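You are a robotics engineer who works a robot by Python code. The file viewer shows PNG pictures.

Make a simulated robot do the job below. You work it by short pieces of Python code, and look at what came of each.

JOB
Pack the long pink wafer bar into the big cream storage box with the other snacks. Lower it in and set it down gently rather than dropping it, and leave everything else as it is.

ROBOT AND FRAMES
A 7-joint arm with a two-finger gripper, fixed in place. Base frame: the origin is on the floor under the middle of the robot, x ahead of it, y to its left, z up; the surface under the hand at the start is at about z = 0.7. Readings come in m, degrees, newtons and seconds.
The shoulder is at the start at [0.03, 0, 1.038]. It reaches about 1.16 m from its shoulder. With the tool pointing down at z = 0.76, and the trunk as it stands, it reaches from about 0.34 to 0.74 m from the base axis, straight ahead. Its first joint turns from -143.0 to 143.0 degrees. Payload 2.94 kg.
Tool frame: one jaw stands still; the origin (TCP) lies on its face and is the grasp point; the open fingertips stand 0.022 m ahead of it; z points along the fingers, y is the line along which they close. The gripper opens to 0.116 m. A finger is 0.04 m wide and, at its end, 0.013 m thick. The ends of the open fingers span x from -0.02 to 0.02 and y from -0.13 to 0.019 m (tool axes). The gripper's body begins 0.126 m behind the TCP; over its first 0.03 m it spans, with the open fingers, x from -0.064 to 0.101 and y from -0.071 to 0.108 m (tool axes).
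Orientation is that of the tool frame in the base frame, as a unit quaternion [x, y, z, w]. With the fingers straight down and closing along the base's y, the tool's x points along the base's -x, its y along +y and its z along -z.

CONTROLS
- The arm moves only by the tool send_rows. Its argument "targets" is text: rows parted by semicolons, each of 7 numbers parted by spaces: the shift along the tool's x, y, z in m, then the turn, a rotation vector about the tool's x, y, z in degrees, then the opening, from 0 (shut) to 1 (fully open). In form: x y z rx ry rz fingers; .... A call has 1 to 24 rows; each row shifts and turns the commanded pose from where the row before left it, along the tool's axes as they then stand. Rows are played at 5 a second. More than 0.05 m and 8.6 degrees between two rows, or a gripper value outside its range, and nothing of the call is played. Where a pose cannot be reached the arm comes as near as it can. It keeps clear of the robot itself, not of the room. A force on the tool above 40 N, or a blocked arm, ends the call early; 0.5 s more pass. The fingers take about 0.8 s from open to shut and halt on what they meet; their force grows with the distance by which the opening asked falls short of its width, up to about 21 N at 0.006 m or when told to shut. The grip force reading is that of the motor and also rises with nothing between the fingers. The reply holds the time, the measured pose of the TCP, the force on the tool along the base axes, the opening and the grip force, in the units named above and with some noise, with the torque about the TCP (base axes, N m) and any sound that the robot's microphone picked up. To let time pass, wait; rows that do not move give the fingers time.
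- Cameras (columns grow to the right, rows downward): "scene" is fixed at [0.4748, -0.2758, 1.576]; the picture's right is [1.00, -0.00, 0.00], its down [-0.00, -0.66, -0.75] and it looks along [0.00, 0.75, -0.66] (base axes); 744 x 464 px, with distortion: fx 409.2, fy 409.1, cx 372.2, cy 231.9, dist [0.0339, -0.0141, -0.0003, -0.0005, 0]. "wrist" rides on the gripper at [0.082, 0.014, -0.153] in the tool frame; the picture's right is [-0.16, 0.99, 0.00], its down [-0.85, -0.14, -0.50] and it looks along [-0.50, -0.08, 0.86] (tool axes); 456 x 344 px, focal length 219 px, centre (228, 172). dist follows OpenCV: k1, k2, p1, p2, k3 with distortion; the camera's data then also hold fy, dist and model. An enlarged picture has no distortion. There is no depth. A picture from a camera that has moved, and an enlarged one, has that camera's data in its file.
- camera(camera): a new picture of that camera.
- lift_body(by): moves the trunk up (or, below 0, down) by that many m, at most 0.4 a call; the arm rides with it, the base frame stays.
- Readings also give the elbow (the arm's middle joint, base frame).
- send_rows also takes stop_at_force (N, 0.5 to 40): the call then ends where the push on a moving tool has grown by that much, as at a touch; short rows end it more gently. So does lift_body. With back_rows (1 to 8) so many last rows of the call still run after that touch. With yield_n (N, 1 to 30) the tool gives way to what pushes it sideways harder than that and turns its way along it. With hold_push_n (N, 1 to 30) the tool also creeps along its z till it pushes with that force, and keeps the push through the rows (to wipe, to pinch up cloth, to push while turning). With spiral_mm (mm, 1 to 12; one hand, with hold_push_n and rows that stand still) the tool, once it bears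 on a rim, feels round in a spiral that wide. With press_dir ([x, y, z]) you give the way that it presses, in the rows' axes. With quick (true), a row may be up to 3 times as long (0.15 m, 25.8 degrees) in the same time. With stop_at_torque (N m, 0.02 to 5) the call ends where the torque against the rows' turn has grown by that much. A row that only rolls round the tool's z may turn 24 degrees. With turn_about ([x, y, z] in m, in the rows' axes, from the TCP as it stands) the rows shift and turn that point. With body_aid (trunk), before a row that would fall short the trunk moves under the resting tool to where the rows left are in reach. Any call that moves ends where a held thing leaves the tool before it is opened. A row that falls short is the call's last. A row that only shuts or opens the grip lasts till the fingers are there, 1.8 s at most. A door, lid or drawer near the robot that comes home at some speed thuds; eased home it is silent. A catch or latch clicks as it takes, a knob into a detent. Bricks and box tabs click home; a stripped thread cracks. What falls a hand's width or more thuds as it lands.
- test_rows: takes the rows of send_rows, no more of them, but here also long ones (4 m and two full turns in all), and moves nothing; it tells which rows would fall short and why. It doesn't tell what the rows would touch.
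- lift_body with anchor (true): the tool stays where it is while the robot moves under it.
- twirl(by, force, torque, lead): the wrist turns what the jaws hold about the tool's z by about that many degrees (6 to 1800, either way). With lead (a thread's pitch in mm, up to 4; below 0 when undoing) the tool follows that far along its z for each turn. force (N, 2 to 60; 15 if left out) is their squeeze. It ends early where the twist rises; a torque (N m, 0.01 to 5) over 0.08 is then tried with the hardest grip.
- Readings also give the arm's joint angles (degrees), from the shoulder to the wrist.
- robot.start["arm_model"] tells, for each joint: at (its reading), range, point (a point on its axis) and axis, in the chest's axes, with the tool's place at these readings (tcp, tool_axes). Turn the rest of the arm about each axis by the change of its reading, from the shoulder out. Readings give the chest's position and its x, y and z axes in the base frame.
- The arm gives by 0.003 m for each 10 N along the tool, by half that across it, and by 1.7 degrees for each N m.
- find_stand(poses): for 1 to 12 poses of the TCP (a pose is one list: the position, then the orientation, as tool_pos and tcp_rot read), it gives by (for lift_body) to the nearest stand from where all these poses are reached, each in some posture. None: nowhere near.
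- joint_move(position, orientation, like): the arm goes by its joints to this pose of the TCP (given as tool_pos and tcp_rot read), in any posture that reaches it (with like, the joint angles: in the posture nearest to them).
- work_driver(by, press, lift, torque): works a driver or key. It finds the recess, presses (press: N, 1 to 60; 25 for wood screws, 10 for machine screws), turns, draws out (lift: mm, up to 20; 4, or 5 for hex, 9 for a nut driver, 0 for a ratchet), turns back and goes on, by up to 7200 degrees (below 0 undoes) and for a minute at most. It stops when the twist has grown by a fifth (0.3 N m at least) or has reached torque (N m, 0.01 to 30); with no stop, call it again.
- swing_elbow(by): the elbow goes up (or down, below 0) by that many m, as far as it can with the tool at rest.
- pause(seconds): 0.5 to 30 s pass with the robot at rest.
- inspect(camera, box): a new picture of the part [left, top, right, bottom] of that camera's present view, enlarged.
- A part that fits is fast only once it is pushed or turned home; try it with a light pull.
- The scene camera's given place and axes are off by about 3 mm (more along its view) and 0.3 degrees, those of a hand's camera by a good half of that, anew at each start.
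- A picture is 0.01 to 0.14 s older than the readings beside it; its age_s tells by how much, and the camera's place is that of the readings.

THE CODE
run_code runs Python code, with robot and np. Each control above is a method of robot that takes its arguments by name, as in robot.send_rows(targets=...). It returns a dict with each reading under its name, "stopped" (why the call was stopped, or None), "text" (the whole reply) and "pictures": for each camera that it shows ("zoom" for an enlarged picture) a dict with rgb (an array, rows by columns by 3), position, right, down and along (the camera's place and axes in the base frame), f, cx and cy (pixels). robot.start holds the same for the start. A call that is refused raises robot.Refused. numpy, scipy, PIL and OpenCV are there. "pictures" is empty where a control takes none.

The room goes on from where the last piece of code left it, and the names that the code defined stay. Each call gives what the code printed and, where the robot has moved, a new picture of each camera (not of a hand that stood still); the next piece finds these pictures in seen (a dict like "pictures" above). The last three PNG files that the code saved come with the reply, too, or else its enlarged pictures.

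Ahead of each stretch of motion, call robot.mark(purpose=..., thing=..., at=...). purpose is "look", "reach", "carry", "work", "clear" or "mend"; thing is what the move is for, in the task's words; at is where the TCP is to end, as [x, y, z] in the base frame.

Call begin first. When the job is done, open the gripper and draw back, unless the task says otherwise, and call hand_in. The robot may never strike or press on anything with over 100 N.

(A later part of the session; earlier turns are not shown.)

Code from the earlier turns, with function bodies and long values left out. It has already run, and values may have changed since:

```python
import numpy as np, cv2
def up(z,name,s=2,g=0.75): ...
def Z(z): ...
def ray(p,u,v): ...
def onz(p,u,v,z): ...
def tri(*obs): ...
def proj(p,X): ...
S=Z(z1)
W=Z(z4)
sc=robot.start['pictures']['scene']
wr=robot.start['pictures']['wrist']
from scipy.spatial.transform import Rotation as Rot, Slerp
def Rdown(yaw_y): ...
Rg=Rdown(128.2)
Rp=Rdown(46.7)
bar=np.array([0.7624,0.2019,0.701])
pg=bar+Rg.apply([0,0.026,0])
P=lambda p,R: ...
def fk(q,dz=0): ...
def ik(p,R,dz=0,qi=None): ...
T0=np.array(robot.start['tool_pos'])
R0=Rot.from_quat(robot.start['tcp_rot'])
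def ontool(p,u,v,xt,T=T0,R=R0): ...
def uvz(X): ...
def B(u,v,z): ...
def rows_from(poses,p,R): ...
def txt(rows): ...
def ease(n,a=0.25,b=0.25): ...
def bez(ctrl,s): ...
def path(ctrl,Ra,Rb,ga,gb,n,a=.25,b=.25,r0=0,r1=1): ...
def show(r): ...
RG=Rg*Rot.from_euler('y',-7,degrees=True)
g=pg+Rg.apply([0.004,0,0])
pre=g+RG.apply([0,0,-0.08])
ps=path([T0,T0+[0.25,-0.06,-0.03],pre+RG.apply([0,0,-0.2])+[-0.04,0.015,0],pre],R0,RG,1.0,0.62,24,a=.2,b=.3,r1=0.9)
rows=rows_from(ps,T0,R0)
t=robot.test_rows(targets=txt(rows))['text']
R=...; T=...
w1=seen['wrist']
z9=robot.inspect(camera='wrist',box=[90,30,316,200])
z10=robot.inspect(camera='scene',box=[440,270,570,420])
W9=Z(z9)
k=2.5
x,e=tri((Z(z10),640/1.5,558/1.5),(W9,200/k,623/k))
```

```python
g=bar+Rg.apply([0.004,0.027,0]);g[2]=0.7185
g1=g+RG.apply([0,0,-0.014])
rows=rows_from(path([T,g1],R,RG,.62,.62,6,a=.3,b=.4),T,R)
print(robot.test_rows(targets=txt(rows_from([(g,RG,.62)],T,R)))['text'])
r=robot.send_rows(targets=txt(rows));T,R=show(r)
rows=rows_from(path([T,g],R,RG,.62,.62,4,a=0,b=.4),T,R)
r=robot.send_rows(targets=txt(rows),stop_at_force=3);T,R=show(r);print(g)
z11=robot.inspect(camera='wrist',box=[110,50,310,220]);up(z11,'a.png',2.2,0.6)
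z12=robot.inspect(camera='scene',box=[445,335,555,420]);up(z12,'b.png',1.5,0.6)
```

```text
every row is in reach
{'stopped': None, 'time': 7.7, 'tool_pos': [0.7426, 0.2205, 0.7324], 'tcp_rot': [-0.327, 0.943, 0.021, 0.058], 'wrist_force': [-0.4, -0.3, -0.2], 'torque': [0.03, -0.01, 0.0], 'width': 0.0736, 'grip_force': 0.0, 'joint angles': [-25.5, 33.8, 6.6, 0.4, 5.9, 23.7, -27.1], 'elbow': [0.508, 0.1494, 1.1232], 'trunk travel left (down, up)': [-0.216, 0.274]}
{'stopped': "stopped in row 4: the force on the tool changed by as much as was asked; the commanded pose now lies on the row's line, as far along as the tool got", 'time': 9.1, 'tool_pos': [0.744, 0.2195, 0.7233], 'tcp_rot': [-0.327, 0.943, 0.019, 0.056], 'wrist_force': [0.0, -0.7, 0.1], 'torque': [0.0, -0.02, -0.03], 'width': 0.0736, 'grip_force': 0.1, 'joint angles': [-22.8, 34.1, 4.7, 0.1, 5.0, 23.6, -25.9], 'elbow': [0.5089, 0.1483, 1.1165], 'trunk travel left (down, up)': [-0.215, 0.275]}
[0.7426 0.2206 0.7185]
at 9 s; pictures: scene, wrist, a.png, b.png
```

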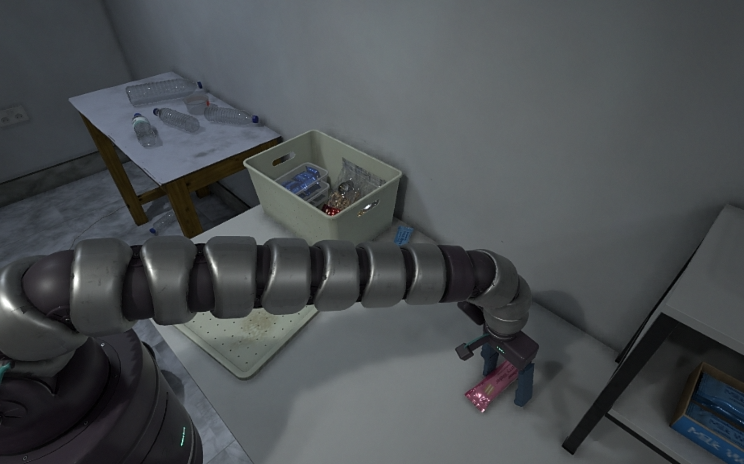

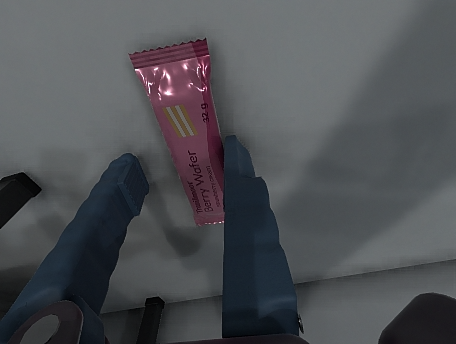

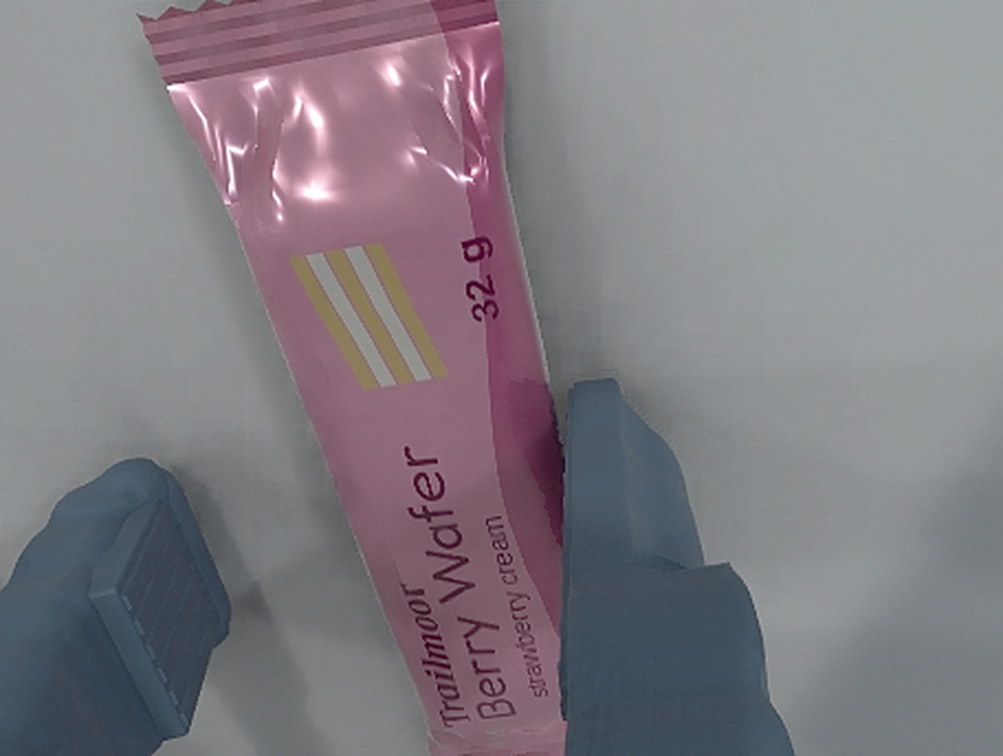

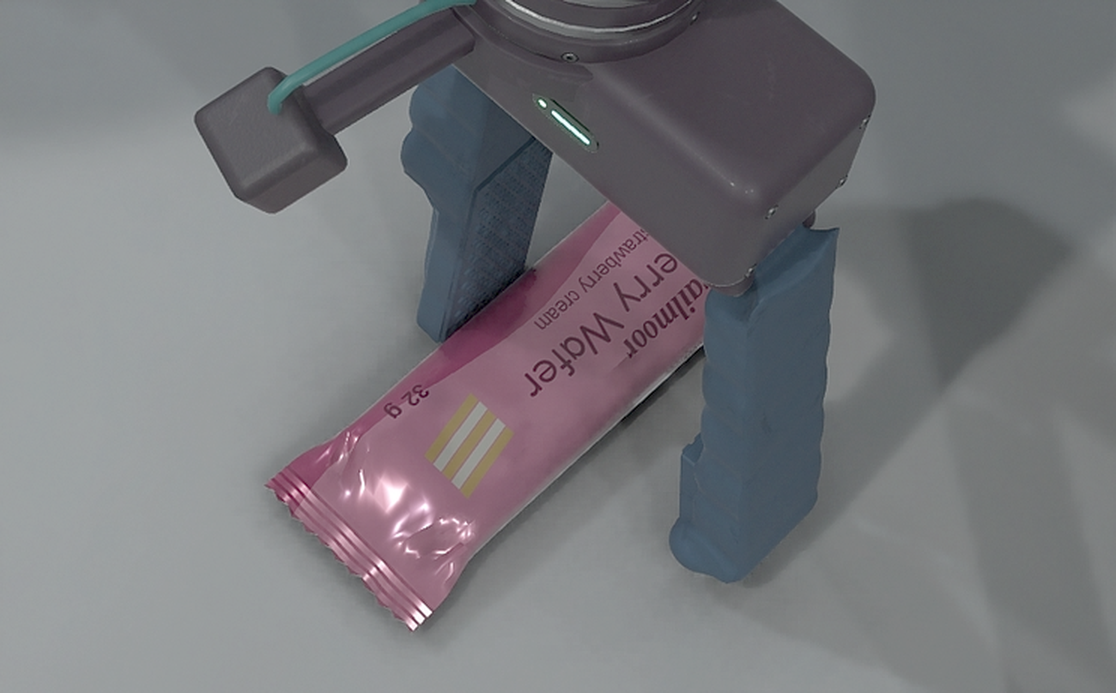

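```python
W11=Z(z11);S12=Z(z12);k2=2.2
print('logo w-w',tri((W11,369/k2,316/k2),(W9,522/k,358/k)),tri((W11,369/k2,316/k2),(W,345/2,321/2)))
print('logo w-s',tri((W11,369/k2,316/k2),(S12,470/1.5,445/1.5)))
print('corner w-s',tri((W11,138/k2,13/k2),(S12,414/1.5,631/1.5)),tri((W11,138/k2,13/k2),(W,194/2,271/2)))
for n,a,b in [('fix in',(572,382),(440,342)),('fix out',(615,378),(419,326)),('mov tip',(145,459),(700,575)),('fix step',(730,564),(402,150)),('pad top',(120,592),(682,452))]:
    x,e=tri((W11,a[0]/k2,a[1]/k2),(S12,b[0]/1.5,b[1]/1.5));print(n,x,R.inv().apply(x-T),e)
for c in [(510,200),(553,400),(245,240),(335,480),(400,660)]:
    print(c,R.inv().apply(onz(W11,c[0]/k2,c[1]/k2,0.704)-T))
```

```text
logo w-w (array([0.7274, 0.1739, 0.7203]), [0.0002, 0.0002]) (array([0.7329, 0.1736, 0.7083]), [0.0005, 0.0005])
logo w-s (array([0.7332, 0.1742, 0.7101]), [0.0008, 0.0008])
corner w-s (array([0.7092, 0.127 , 0.7023]), [0.0015, 0.0015]) (array([0.708 , 0.1278, 0.7022]), [0.0008, 0.0008])
fix in [0.7374 0.2157 0.6894] [0.0115 0.0011 0.0328] [0.0009, 0.0009]
fix out [0.7347 0.2244 0.6833] [0.009  0.0097 0.0392] [0.0004, 0.0004]
mov tip [0.7922 0.1459 0.6935] [ 0.0112 -0.0876  0.0288] [0.0008, 0.0008]
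fix step [0.7163 0.2284 0.7656] [ 0.0112  0.0241 -0.0439] [0.0019, 0.0019]
pad top [0.7789 0.1553 0.7435] [ 0.0098 -0.072  -0.0215] [0.0, 0.0]
(510, 200) [ 0.0523 -0.0018  0.0132]
(553, 400) [ 0.0152 -0.0017  0.0176]
(245, 240) [ 0.0534 -0.0465  0.0131]
(335, 480) [ 0.0054 -0.0469  0.0188]
(400, 660) [-0.0434 -0.0478  0.0246]
at 9 s; pictures: none, as the robot has not moved
```

```python
r=robot.send_rows(targets='0 -0.0005 -0.0007 0 0 0 0.53; 0 -0.001 0 0 0 0 0.45; 0 0 0 0 0 0 0.40; 0 0 0 0 0 0 0.355; 0 0 0 0 0 0 0.355');T,R=show(r)
z13=robot.inspect(camera='wrist',box=[110,50,310,220]);up(z13,'a.png',2.2,0.6)
z14=robot.inspect(camera='scene',box=[445,335,555,420]);up(z14,'b.png',1.5,0.6)
```

```text
{'stopped': None, 'time': 11.0, 'tool_pos': [0.743, 0.2183, 0.7246], 'tcp_rot': [-0.327, 0.943, 0.018, 0.058], 'wrist_force': [-0.9, 0.3, 0.4], 'torque': [0.03, -0.02, -0.03], 'width': 0.0416, 'grip_force': 0.2, 'joint angles': [-22.8, 33.7, 4.8, 0.7, 5.0, 23.1, -26.2], 'elbow': [0.5076, 0.1442, 1.1185], 'trunk travel left (down, up)': [-0.215, 0.275]}
at 11 s; pictures: scene, wrist, a.png, b.png
```

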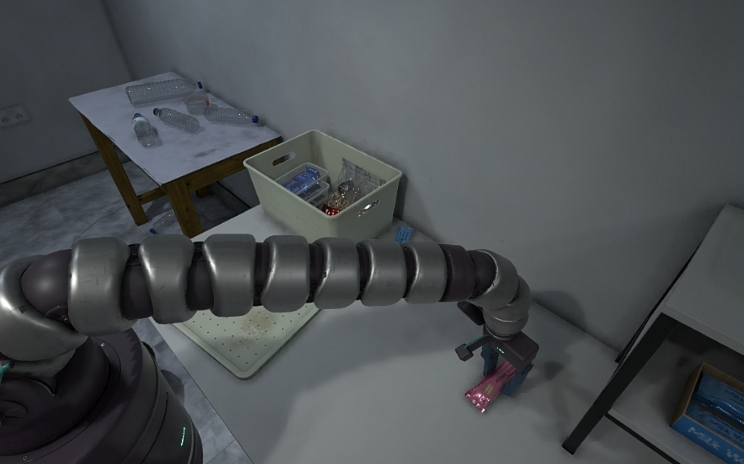

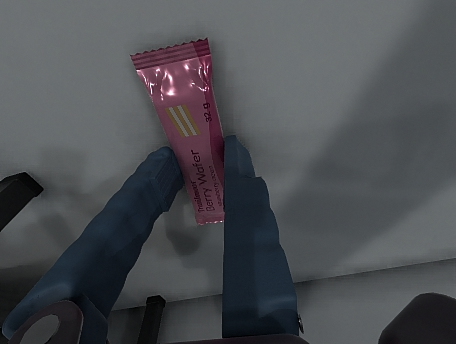

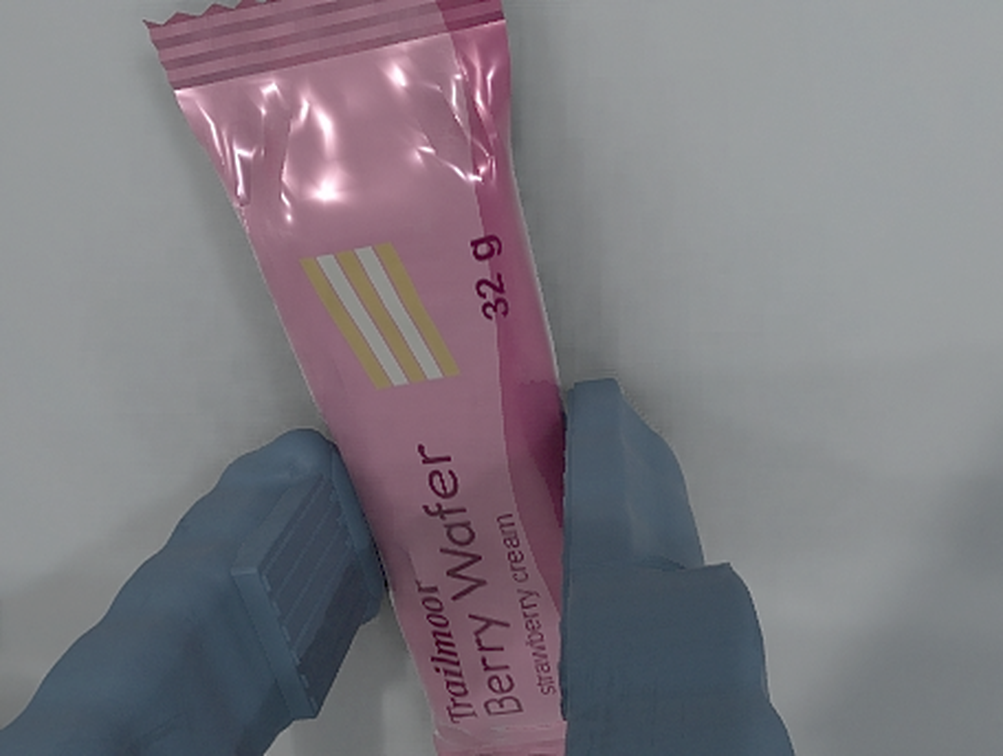

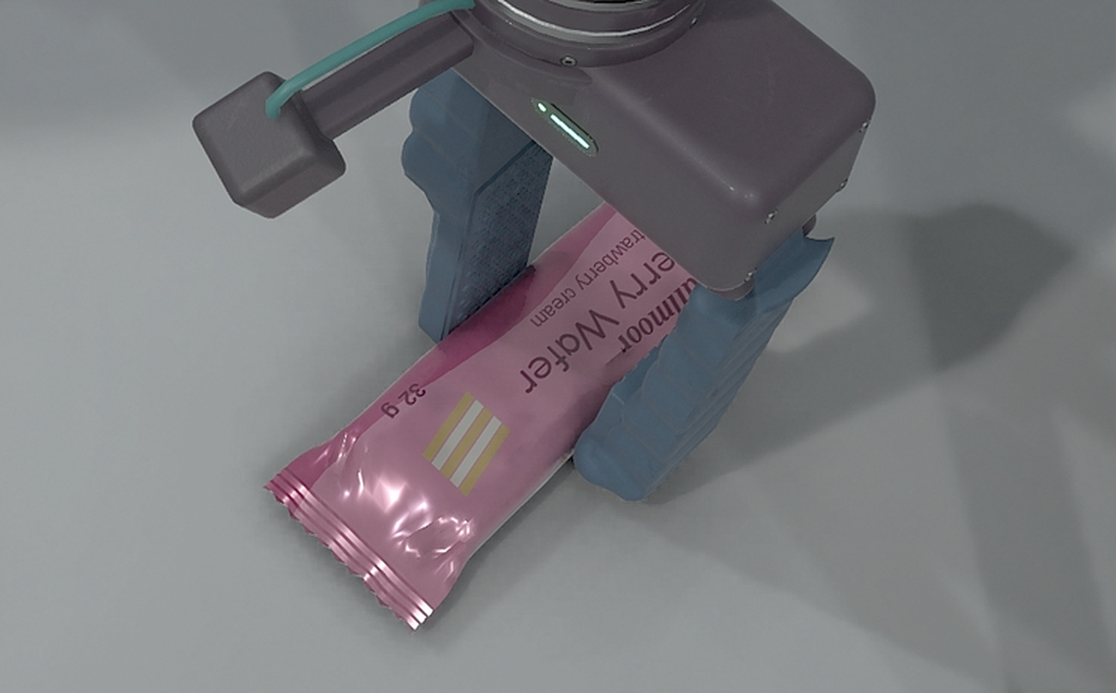

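```python
r=robot.send_rows(targets='0 -0.0005 0.001 0 0 0 0.325; 0 0 0 0 0 0 0.295; 0 0 0 0 0 0 0.295');T,R=show(r)
z13=robot.inspect(camera='wrist',box=[110,50,310,220]);up(z13,'a.png',2.2,0.6)
z14=robot.inspect(camera='scene',box=[445,335,555,420]);up(z14,'b.png',1.5,0.6)
```

```text
{'stopped': None, 'time': 11.9, 'tool_pos': [0.7434, 0.2184, 0.723], 'tcp_rot': [-0.327, 0.943, 0.018, 0.058], 'wrist_force': [0.4, 0.3, 0.7], 'torque': [0.0, -0.01, -0.01], 'width': 0.0309, 'grip_force': 0.6, 'joint angles': [-22.8, 33.9, 4.8, 0.5, 5.0, 23.3, -26.2], 'elbow': [0.5089, 0.1453, 1.116], 'trunk travel left (down, up)': [-0.215, 0.275]}
at 12 s; pictures: scene, wrist, a.png, b.png
```

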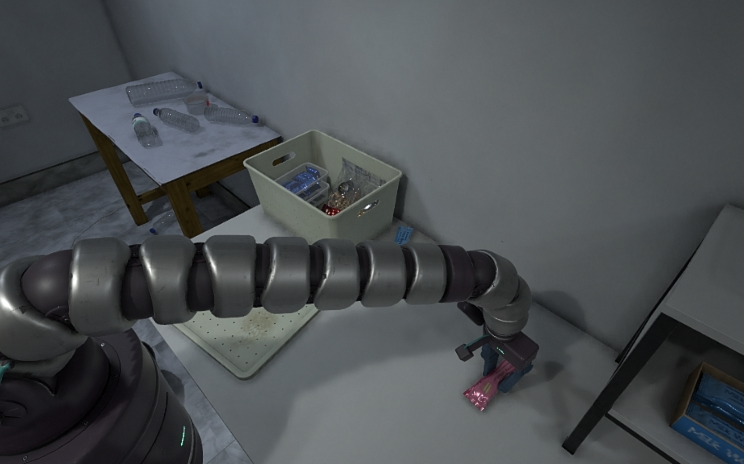

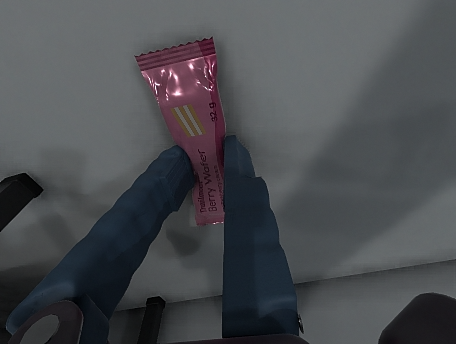

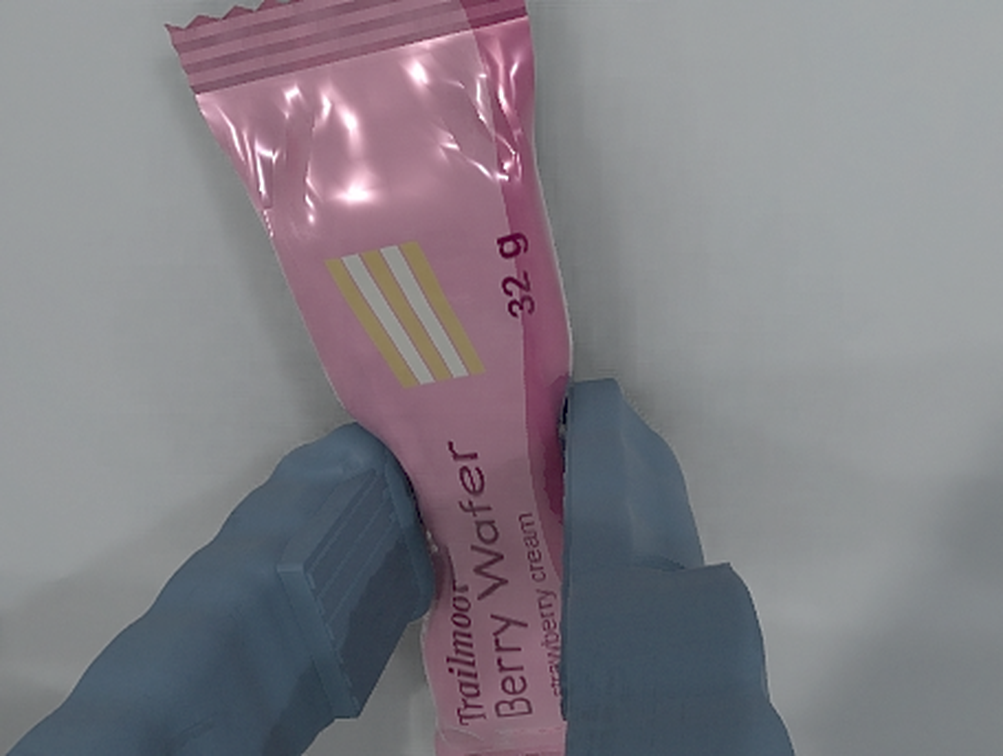

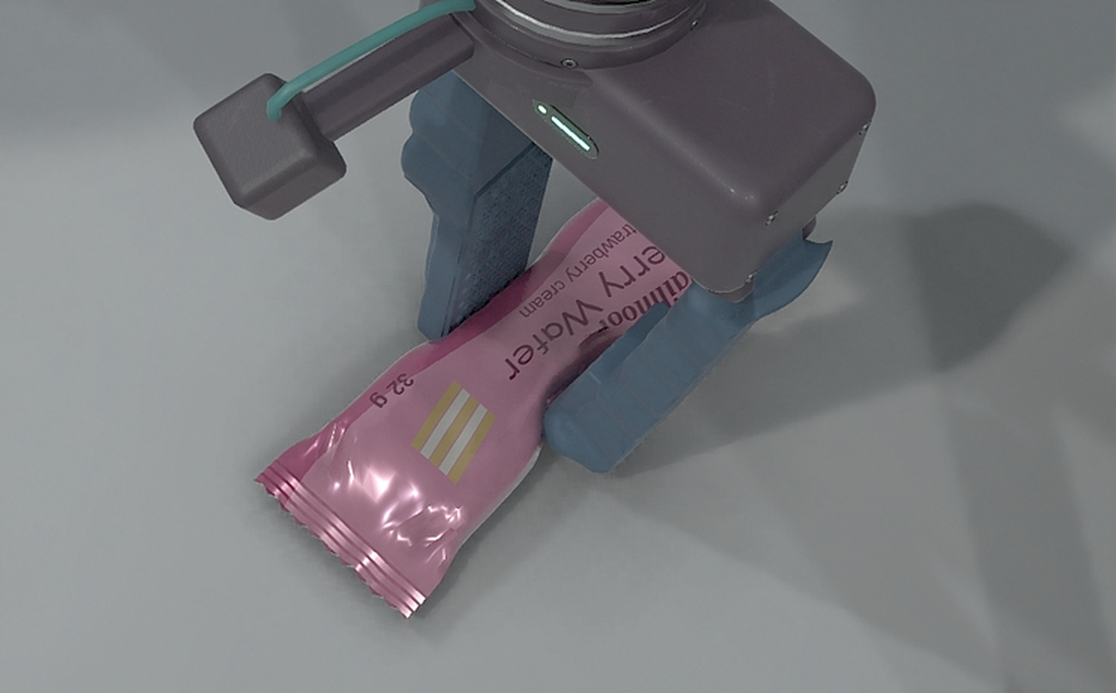

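```python
r=robot.send_rows(targets='0 0 0 0 0 0 0.255; 0 0 0 0 0 0 0.255');T,R=show(r);print(r['text'])
z13=robot.inspect(camera='wrist',box=[110,50,310,220]);up(z13,'a.png',2.2,0.6)
z14=robot.inspect(camera='scene',box=[445,335,555,420]);up(z14,'b.png',1.5,0.6)
```

```text
{'stopped': None, 'time': 12.7, 'tool_pos': [0.7433, 0.2183, 0.723], 'tcp_rot': [-0.327, 0.943, 0.018, 0.057], 'wrist_force': [-0.2, 0.2, 3.7], 'torque': [-0.02, 0.02, 0.06], 'width': 0.0272, 'grip_force': 1.0, 'joint angles': [-22.8, 34.0, 4.8, 0.3, 5.0, 23.5, -26.1], 'elbow': [0.5082, 0.1491, 1.1147], 'trunk travel left (down, up)': [-0.215, 0.275]}
time: 12.7
tool_pos: [0.7433, 0.2183, 0.723]
tcp_rot: [-0.327, 0.943, 0.018, 0.057]
wrist_force: [-0.2, 0.2, 3.7]
mean force: [0.14, 0.3, 2.15]
torque: [-0.02, 0.02, 0.06]
width: 0.0272
grip_force: 1.0
joint angles: [-22.8, 34.0, 4.8, 0.3, 5.0, 23.5, -26.1]
elbow: [0.5082, 0.1491, 1.1147]
joints allow a turn about the tool's z of: [200.0, -150.0]
trunk travel left (down, up): [-0.215, 0.275]
chest position: [0.0033, 0.0006, 1.1198]
chest axes: [[1.0, 0.0, -0.0024], [0.0, 1.0, -0.0009], [0.0024, 0.0009, 1.0]]
at 13 s; pictures: scene, wrist, a.png, b.png
```

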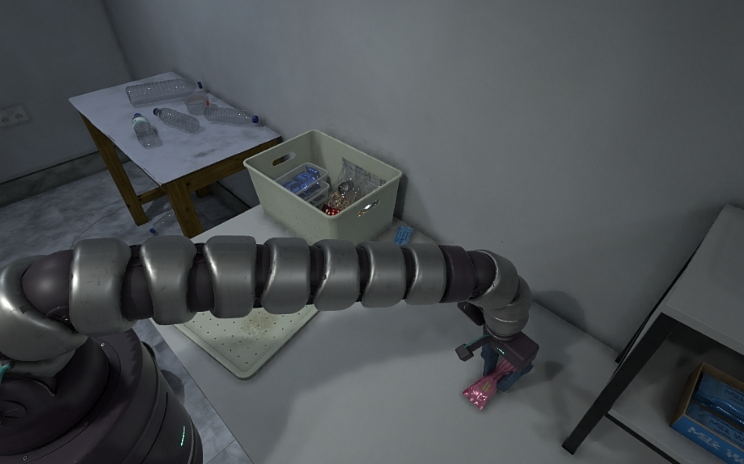

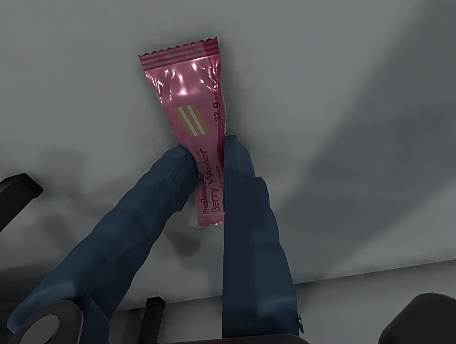

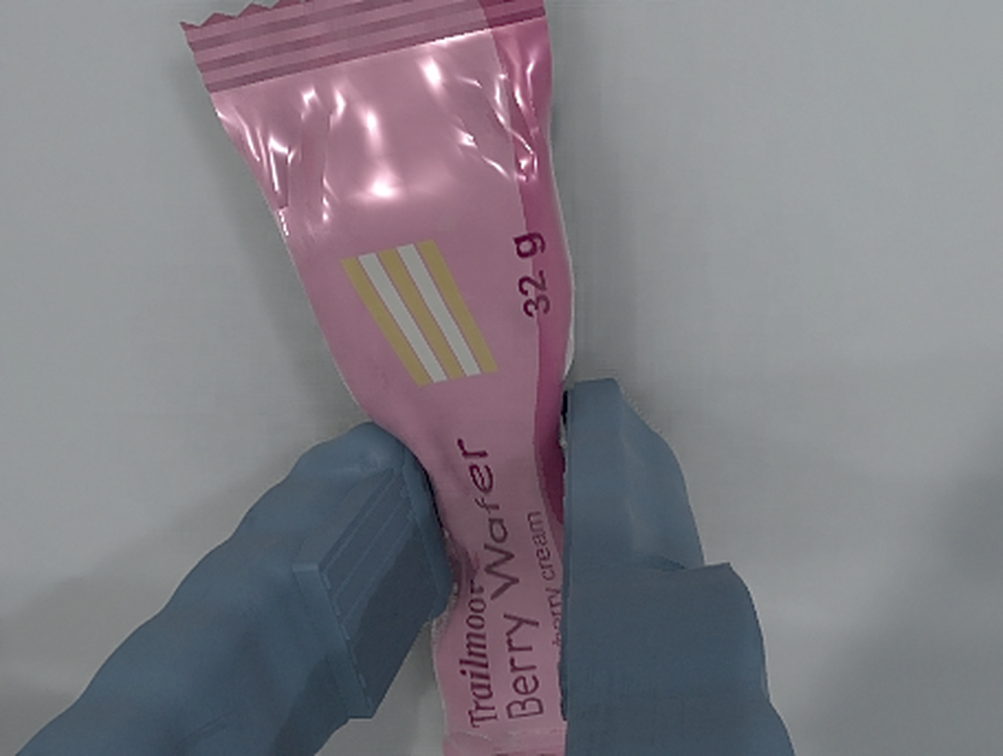

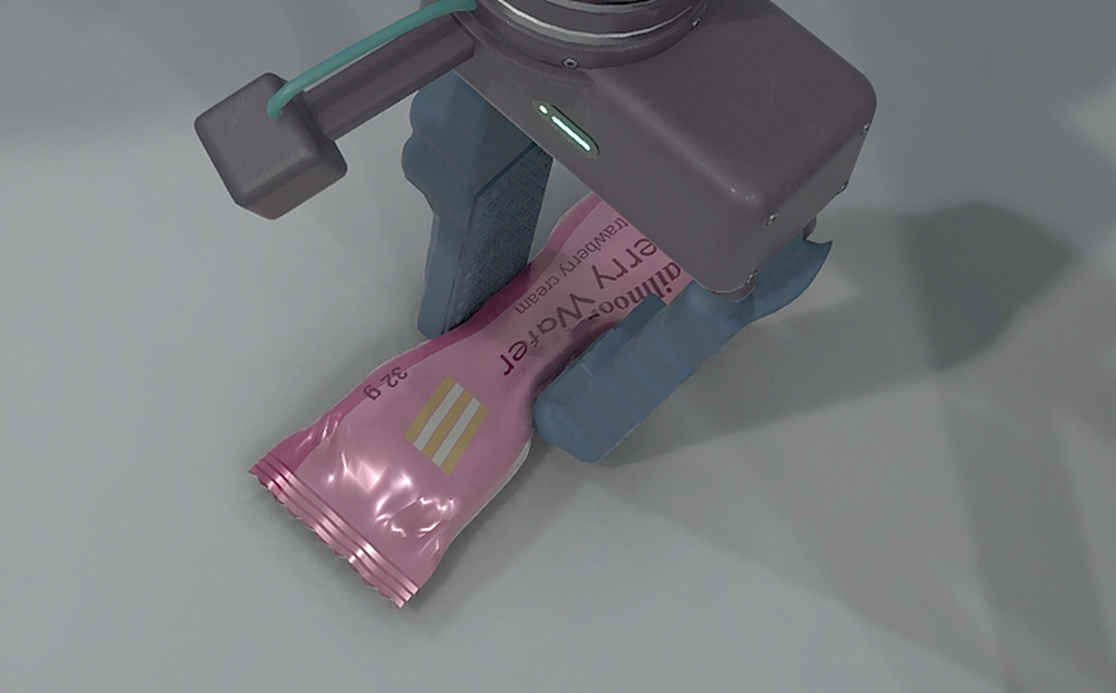

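```python
GR=0.228
robot.mark(purpose='carry',thing='long pink wafer bar',at=[float(x) for x in B(0.125,0.135,0.77)])
up1=T+RG.apply([0,0,-0.04])
rows=rows_from([(T+[0,0,0.0005],R,GR),(T+[0,0,0.0005],R,GR)]+path([T+[0,0,0.0005],up1],R,R,GR,GR,5,a=.5,b=.3),T,R)
r=robot.send_rows(targets=txt(rows));T,R=show(r)
z13=robot.inspect(camera='wrist',box=[110,50,310,220]);up(z13,'a.png',2.2,0.6)
z14=robot.inspect(camera='scene',box=[445,325,555,410]);up(z14,'b.png',1.5,0.6)
```

```text
{'stopped': None, 'time': 15.4, 'tool_pos': [0.7398, 0.215, 0.7619], 'tcp_rot': [-0.327, 0.943, 0.017, 0.057], 'wrist_force': [0.4, 0.0, -0.2], 'torque': [-0.01, 0.01, -0.03], 'width': 0.0272, 'grip_force': 1.0, 'joint angles': [-22.8, 31.0, 4.9, 3.4, 3.6, 22.3, -26.5], 'elbow': [0.5063, 0.1402, 1.165], 'trunk travel left (down, up)': [-0.215, 0.275]}
at 16 s; pictures: scene, wrist, a.png, b.png
```

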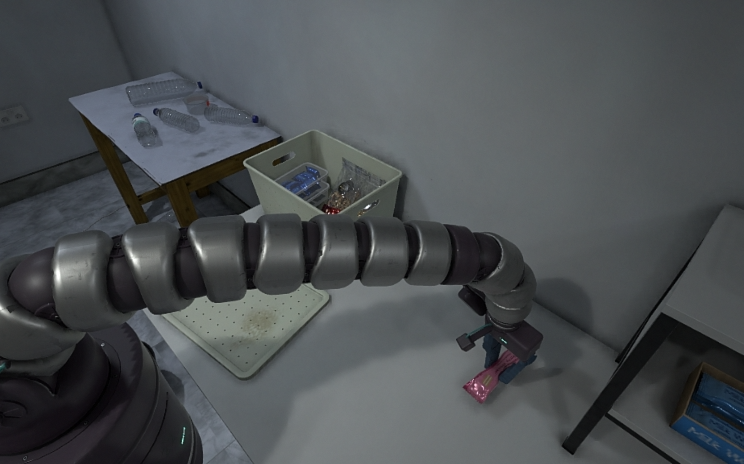

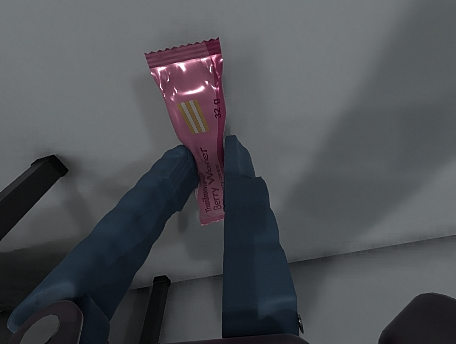

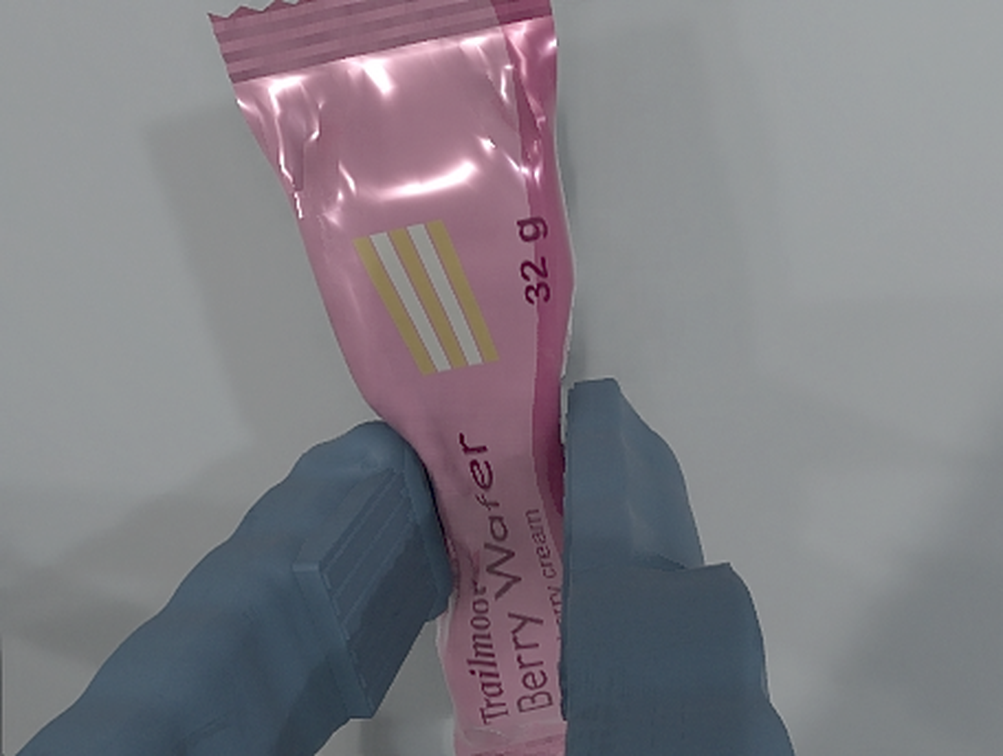

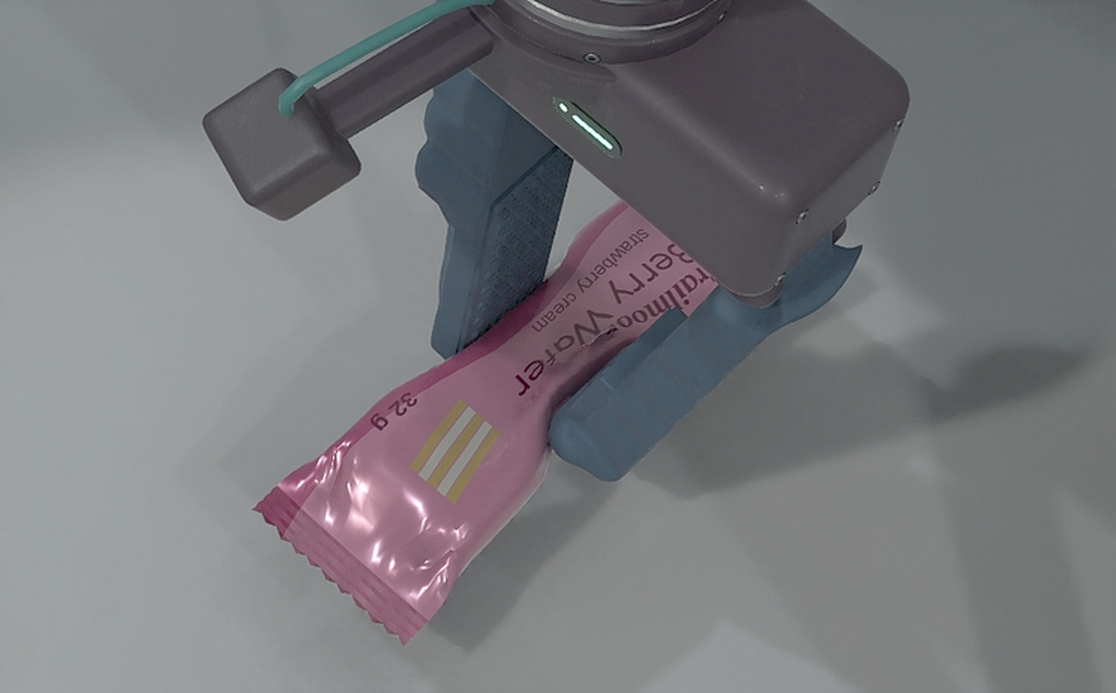

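```python
print('near corner',tri((Z(z13),207/k2,13/k2),(Z(z14),407/1.5,645/1.5)),'logo',tri((Z(z13),427/k2,298/k2),(Z(z14),454/1.5,451/1.5)))
GR=0.215
r=robot.send_rows(targets=f'0 0 0 0 0 0 {GR}; 0 0 0 0 0 0 {GR}');T,R=show(r)
z15=robot.inspect(camera='wrist',box=[110,50,310,220]);up(z15,'a.png',2.2,0.6)
z16=robot.inspect(camera='scene',box=[445,325,555,410]);up(z16,'b.png',1.5,0.6)
```

```text
near corner (array([0.7017, 0.1295, 0.7341]), [0.0019, 0.0019]) logo (array([0.7229, 0.1772, 0.7442]), [0.0011, 0.0011])
{'stopped': None, 'time': 17.1, 'tool_pos': [0.7397, 0.2148, 0.7616], 'tcp_rot': [-0.327, 0.943, 0.018, 0.056], 'wrist_force': [0.6, 0.3, -0.1], 'torque': [-0.03, 0.0, 0.02], 'width': 0.0234, 'grip_force': 0.7, 'joint angles': [-22.7, 31.1, 4.9, 3.3, 3.6, 22.4, -26.5], 'elbow': [0.5076, 0.1433, 1.1647], 'trunk travel left (down, up)': [-0.215, 0.275]}
at 17 s; pictures: scene, wrist, a.png, b.png
```

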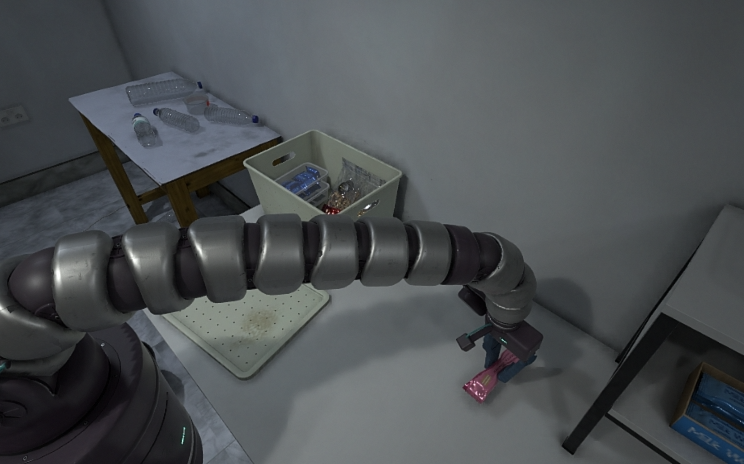

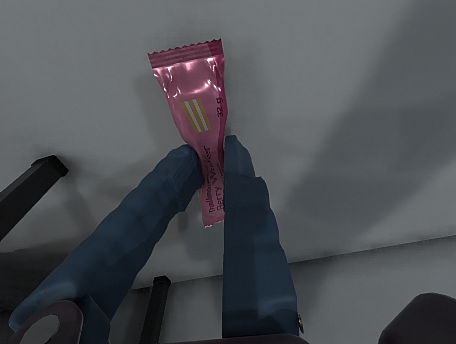

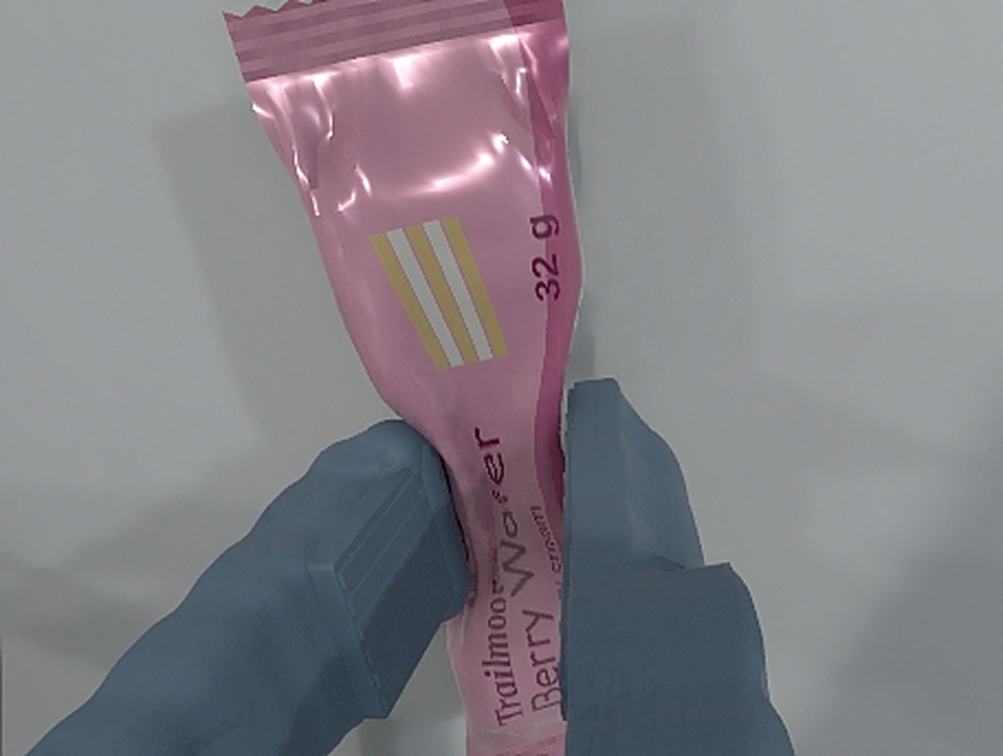

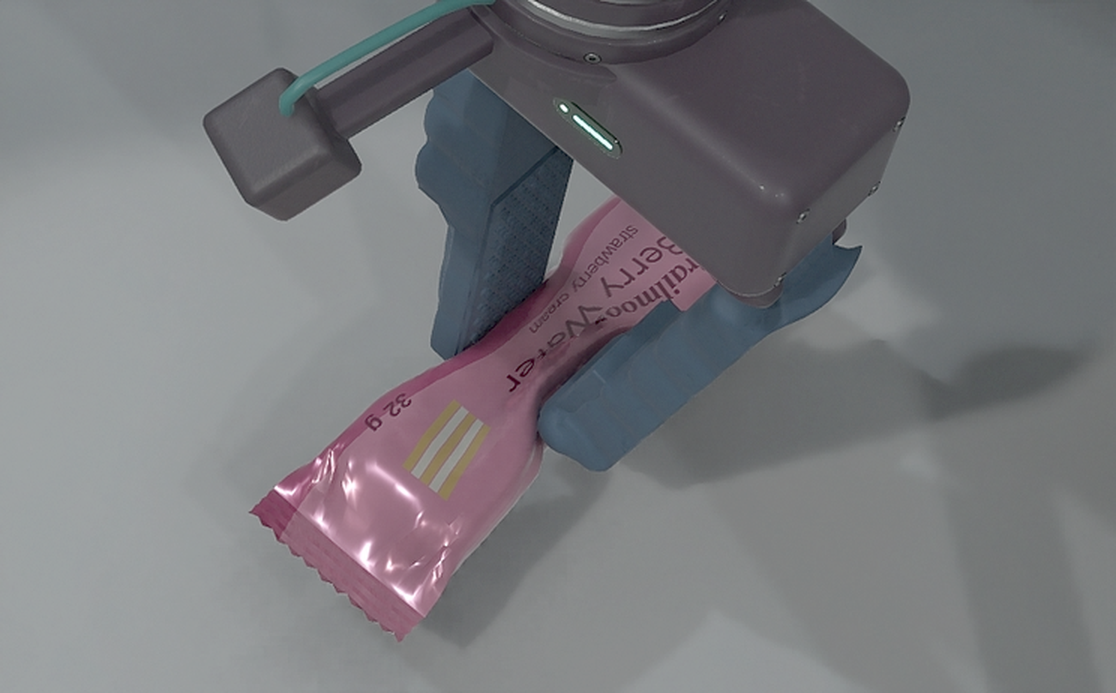

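```python
r=robot.pause(seconds=2);print(r['text']);T,R=show(r)
z17=robot.inspect(camera='wrist',box=[110,50,310,220])
def flow(za,zb,ptsl):
    a=cv2.cvtColor(Z(za)['rgb'],cv2.COLOR_RGB2GRAY);b=cv2.cvtColor(Z(zb)['rgb'],cv2.COLOR_RGB2GRAY)
    p=np.array(ptsl,np.float32)[:,None]/k2
    q,st,er=cv2.calcOpticalFlowPyrLK(a,b,p.astype(np.float32),None,winSize=(25,25));return (q-p)[:,0]
FP=[(440,295),(545,260),(490,480),(490,690),(240,40),(325,565)]
print(flow(z15,z17,FP))
RP=Rp*Rot.from_euler('x',-17,degrees=True)*Rot.from_euler('y',-1,degrees=True)
above=B(0.085,0.135,0.975)
ps=path([T,T+[-0.02,0,0.2],np.array([0.56,0.58,1.04]),above],R,RP,GR,GR,24,a=.3,b=.3,r0=0.05)
rows=rows_from(ps,T,R)
print(np.linalg.norm(rows[:,:3],axis=1).round(3),np.linalg.norm(rows[:,3:6],axis=1).max())
for p,Rr,_ in ps: print(p,uvz(p+Rr.apply([-0.09,-0.012,0.04])),uvz(p+Rr.apply([0.09,-0.012,0.04])))
print(robot.test_rows(targets=txt(rows))['text'])
```

```text
time: 19.5
tool_pos: [0.7397, 0.2148, 0.7617]
tcp_rot: [-0.327, 0.943, 0.018, 0.056]
wrist_force: [-1.2, -0.4, -0.7]
mean force: [-0.09, 0.02, -0.09]
torque: [-0.01, -0.02, 0.0]
width: 0.0234
grip_force: 0.8
joint angles: [-22.7, 31.1, 4.9, 3.3, 3.6, 22.4, -26.5]
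elbow: [0.5076, 0.1433, 1.1647]
trunk travel left (down, up): [-0.215, 0.275]
chest position: [0.0034, 0.0006, 1.1198]
chest axes: [[1.0, 0.0, -0.0025], [0.0, 1.0, -0.0009], [0.0025, 0.0009, 1.0]]
{'stopped': None, 'time': 19.5, 'tool_pos': [0.7397, 0.2148, 0.7617], 'tcp_rot': [-0.327, 0.943, 0.018, 0.056], 'wrist_force': [-1.2, -0.4, -0.7], 'torque': [-0.01, -0.02, 0.0], 'width': 0.0234, 'grip_force': 0.8, 'joint angles': [-22.7, 31.1, 4.9, 3.3, 3.6, 22.4, -26.5], 'elbow': [0.5076, 0.1433, 1.1647], 'trunk travel left (down, up)': [-0.215, 0.275]}
[[  -9.8155 -123.1211]
 [   0.1148   -4.5216]
 [   0.9366   -2.041 ]
 [   1.0587    1.1355]
 [   1.0448    0.4967]
 [  -0.0118   -0.2347]]
[0.004 0.013 0.021 0.028 0.033 0.037 0.039 0.04  0.04  0.04  0.04  0.04
 0.04  0.04  0.04  0.04  0.04  0.039 0.037 0.033 0.028 0.021 0.013 0.004] 4.614432263112279
[0.7392 0.2149 0.766 ] [ 0.1038 -0.5272  0.7369] [-0.073  -0.501   0.7158]
[0.7376 0.2157 0.7787] [ 0.1033 -0.5254  0.7496] [-0.0735 -0.4992  0.7285]
[0.7341 0.2192 0.7989] [ 0.1035 -0.5206  0.7697] [-0.0733 -0.4942  0.7486]
[0.7278 0.2277 0.8243] [ 0.104  -0.5147  0.7955] [-0.071  -0.4786  0.7735]
[0.7181 0.2429 0.8522] [ 0.1065 -0.5026  0.8236] [-0.0656 -0.4549  0.8008]
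[0.705  0.2647 0.8794] [ 0.1107 -0.484   0.851 ] [-0.0571 -0.4235  0.8274]
[0.6891 0.2913 0.9038] [ 0.1161 -0.4603  0.8755] [-0.0464 -0.3866  0.8515]
[0.6716 0.3206 0.9245] [ 0.1217 -0.4332  0.8962] [-0.0342 -0.3467  0.8719]
[0.6528 0.3513 0.9419] [ 0.127  -0.404   0.9134] [-0.0214 -0.3052  0.8891]
[0.6329 0.3828 0.9564] [ 0.1317 -0.3731  0.9276] [-0.0083 -0.2626  0.9036]
[0.6119 0.4146 0.9683] [ 0.1356 -0.3408  0.9391] [ 0.0049 -0.2193  0.9157]
[0.5899 0.4465 0.978 ] [ 0.1384 -0.3073  0.9482] [ 0.0179 -0.1756  0.9256]
[0.5669 0.4783 0.9856] [ 0.1401 -0.2727  0.9551] [ 0.0304 -0.1317  0.9337]
[0.5428 0.5096 0.9913] [ 0.1405 -0.2372  0.96  ] [ 0.0424 -0.0876  0.9399]
[0.5175 0.5403 0.9951] [ 0.1394 -0.2007  0.9629] [ 0.0535 -0.0437  0.9445]
[0.4911 0.5702 0.9971] [ 0.1367 -0.1635  0.9639] [0.0635 0.0001 0.9473]
[0.4634 0.5991 0.9972] [ 0.1322 -0.1256  0.9629] [0.0722 0.0435 0.9484]
[0.4348 0.6262 0.9955] [ 0.1258 -0.0876  0.96  ] [0.0791 0.0858 0.9478]
[0.4065 0.6502 0.9922] [ 0.1176 -0.0514  0.9555] [0.0838 0.1251 0.9456]
[0.3803 0.6701 0.9878] [ 0.1085 -0.019   0.9499] [0.0863 0.1594 0.9423]
[0.3577 0.6854 0.9831] [0.0995 0.0078 0.9442] [0.087  0.1873 0.9385]
[0.3404 0.6959 0.9789] [0.0918 0.0278 0.9393] [0.0866 0.2077 0.935 ]
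[0.3295 0.702  0.976 ] [0.0866 0.0402 0.9359] [0.086  0.2201 0.9326]
[0.3257 0.704  0.975 ] [0.0848 0.0443 0.9347] [0.0857 0.2243 0.9317]
every row is in reach
at 20 s; pictures: scene, wrist, 090_zoom.png
```

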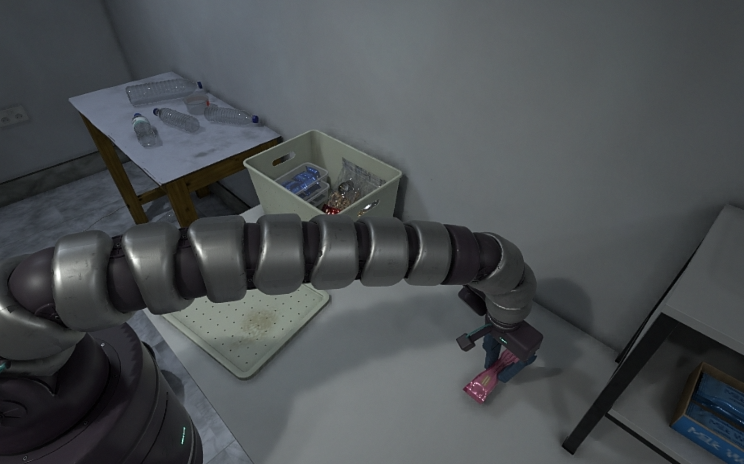

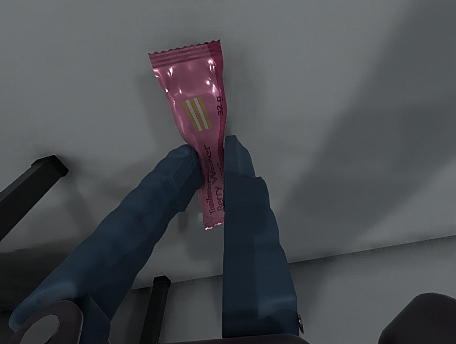

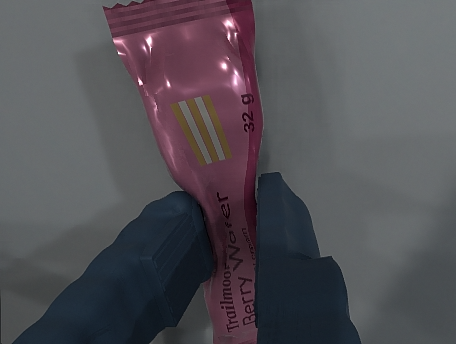

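```python
z18=robot.inspect(camera='scene',box=[445,325,555,410]);up(z18,'b.png',1.5,0.6)
up(z17,'a.png',2.2,0.6)
z19=robot.inspect(camera='wrist',box=[155,125,265,235]);up(z19,'c.png',2.5,0.5)
```

```text
at 20 s; pictures: b.png, a.png, c.png
```

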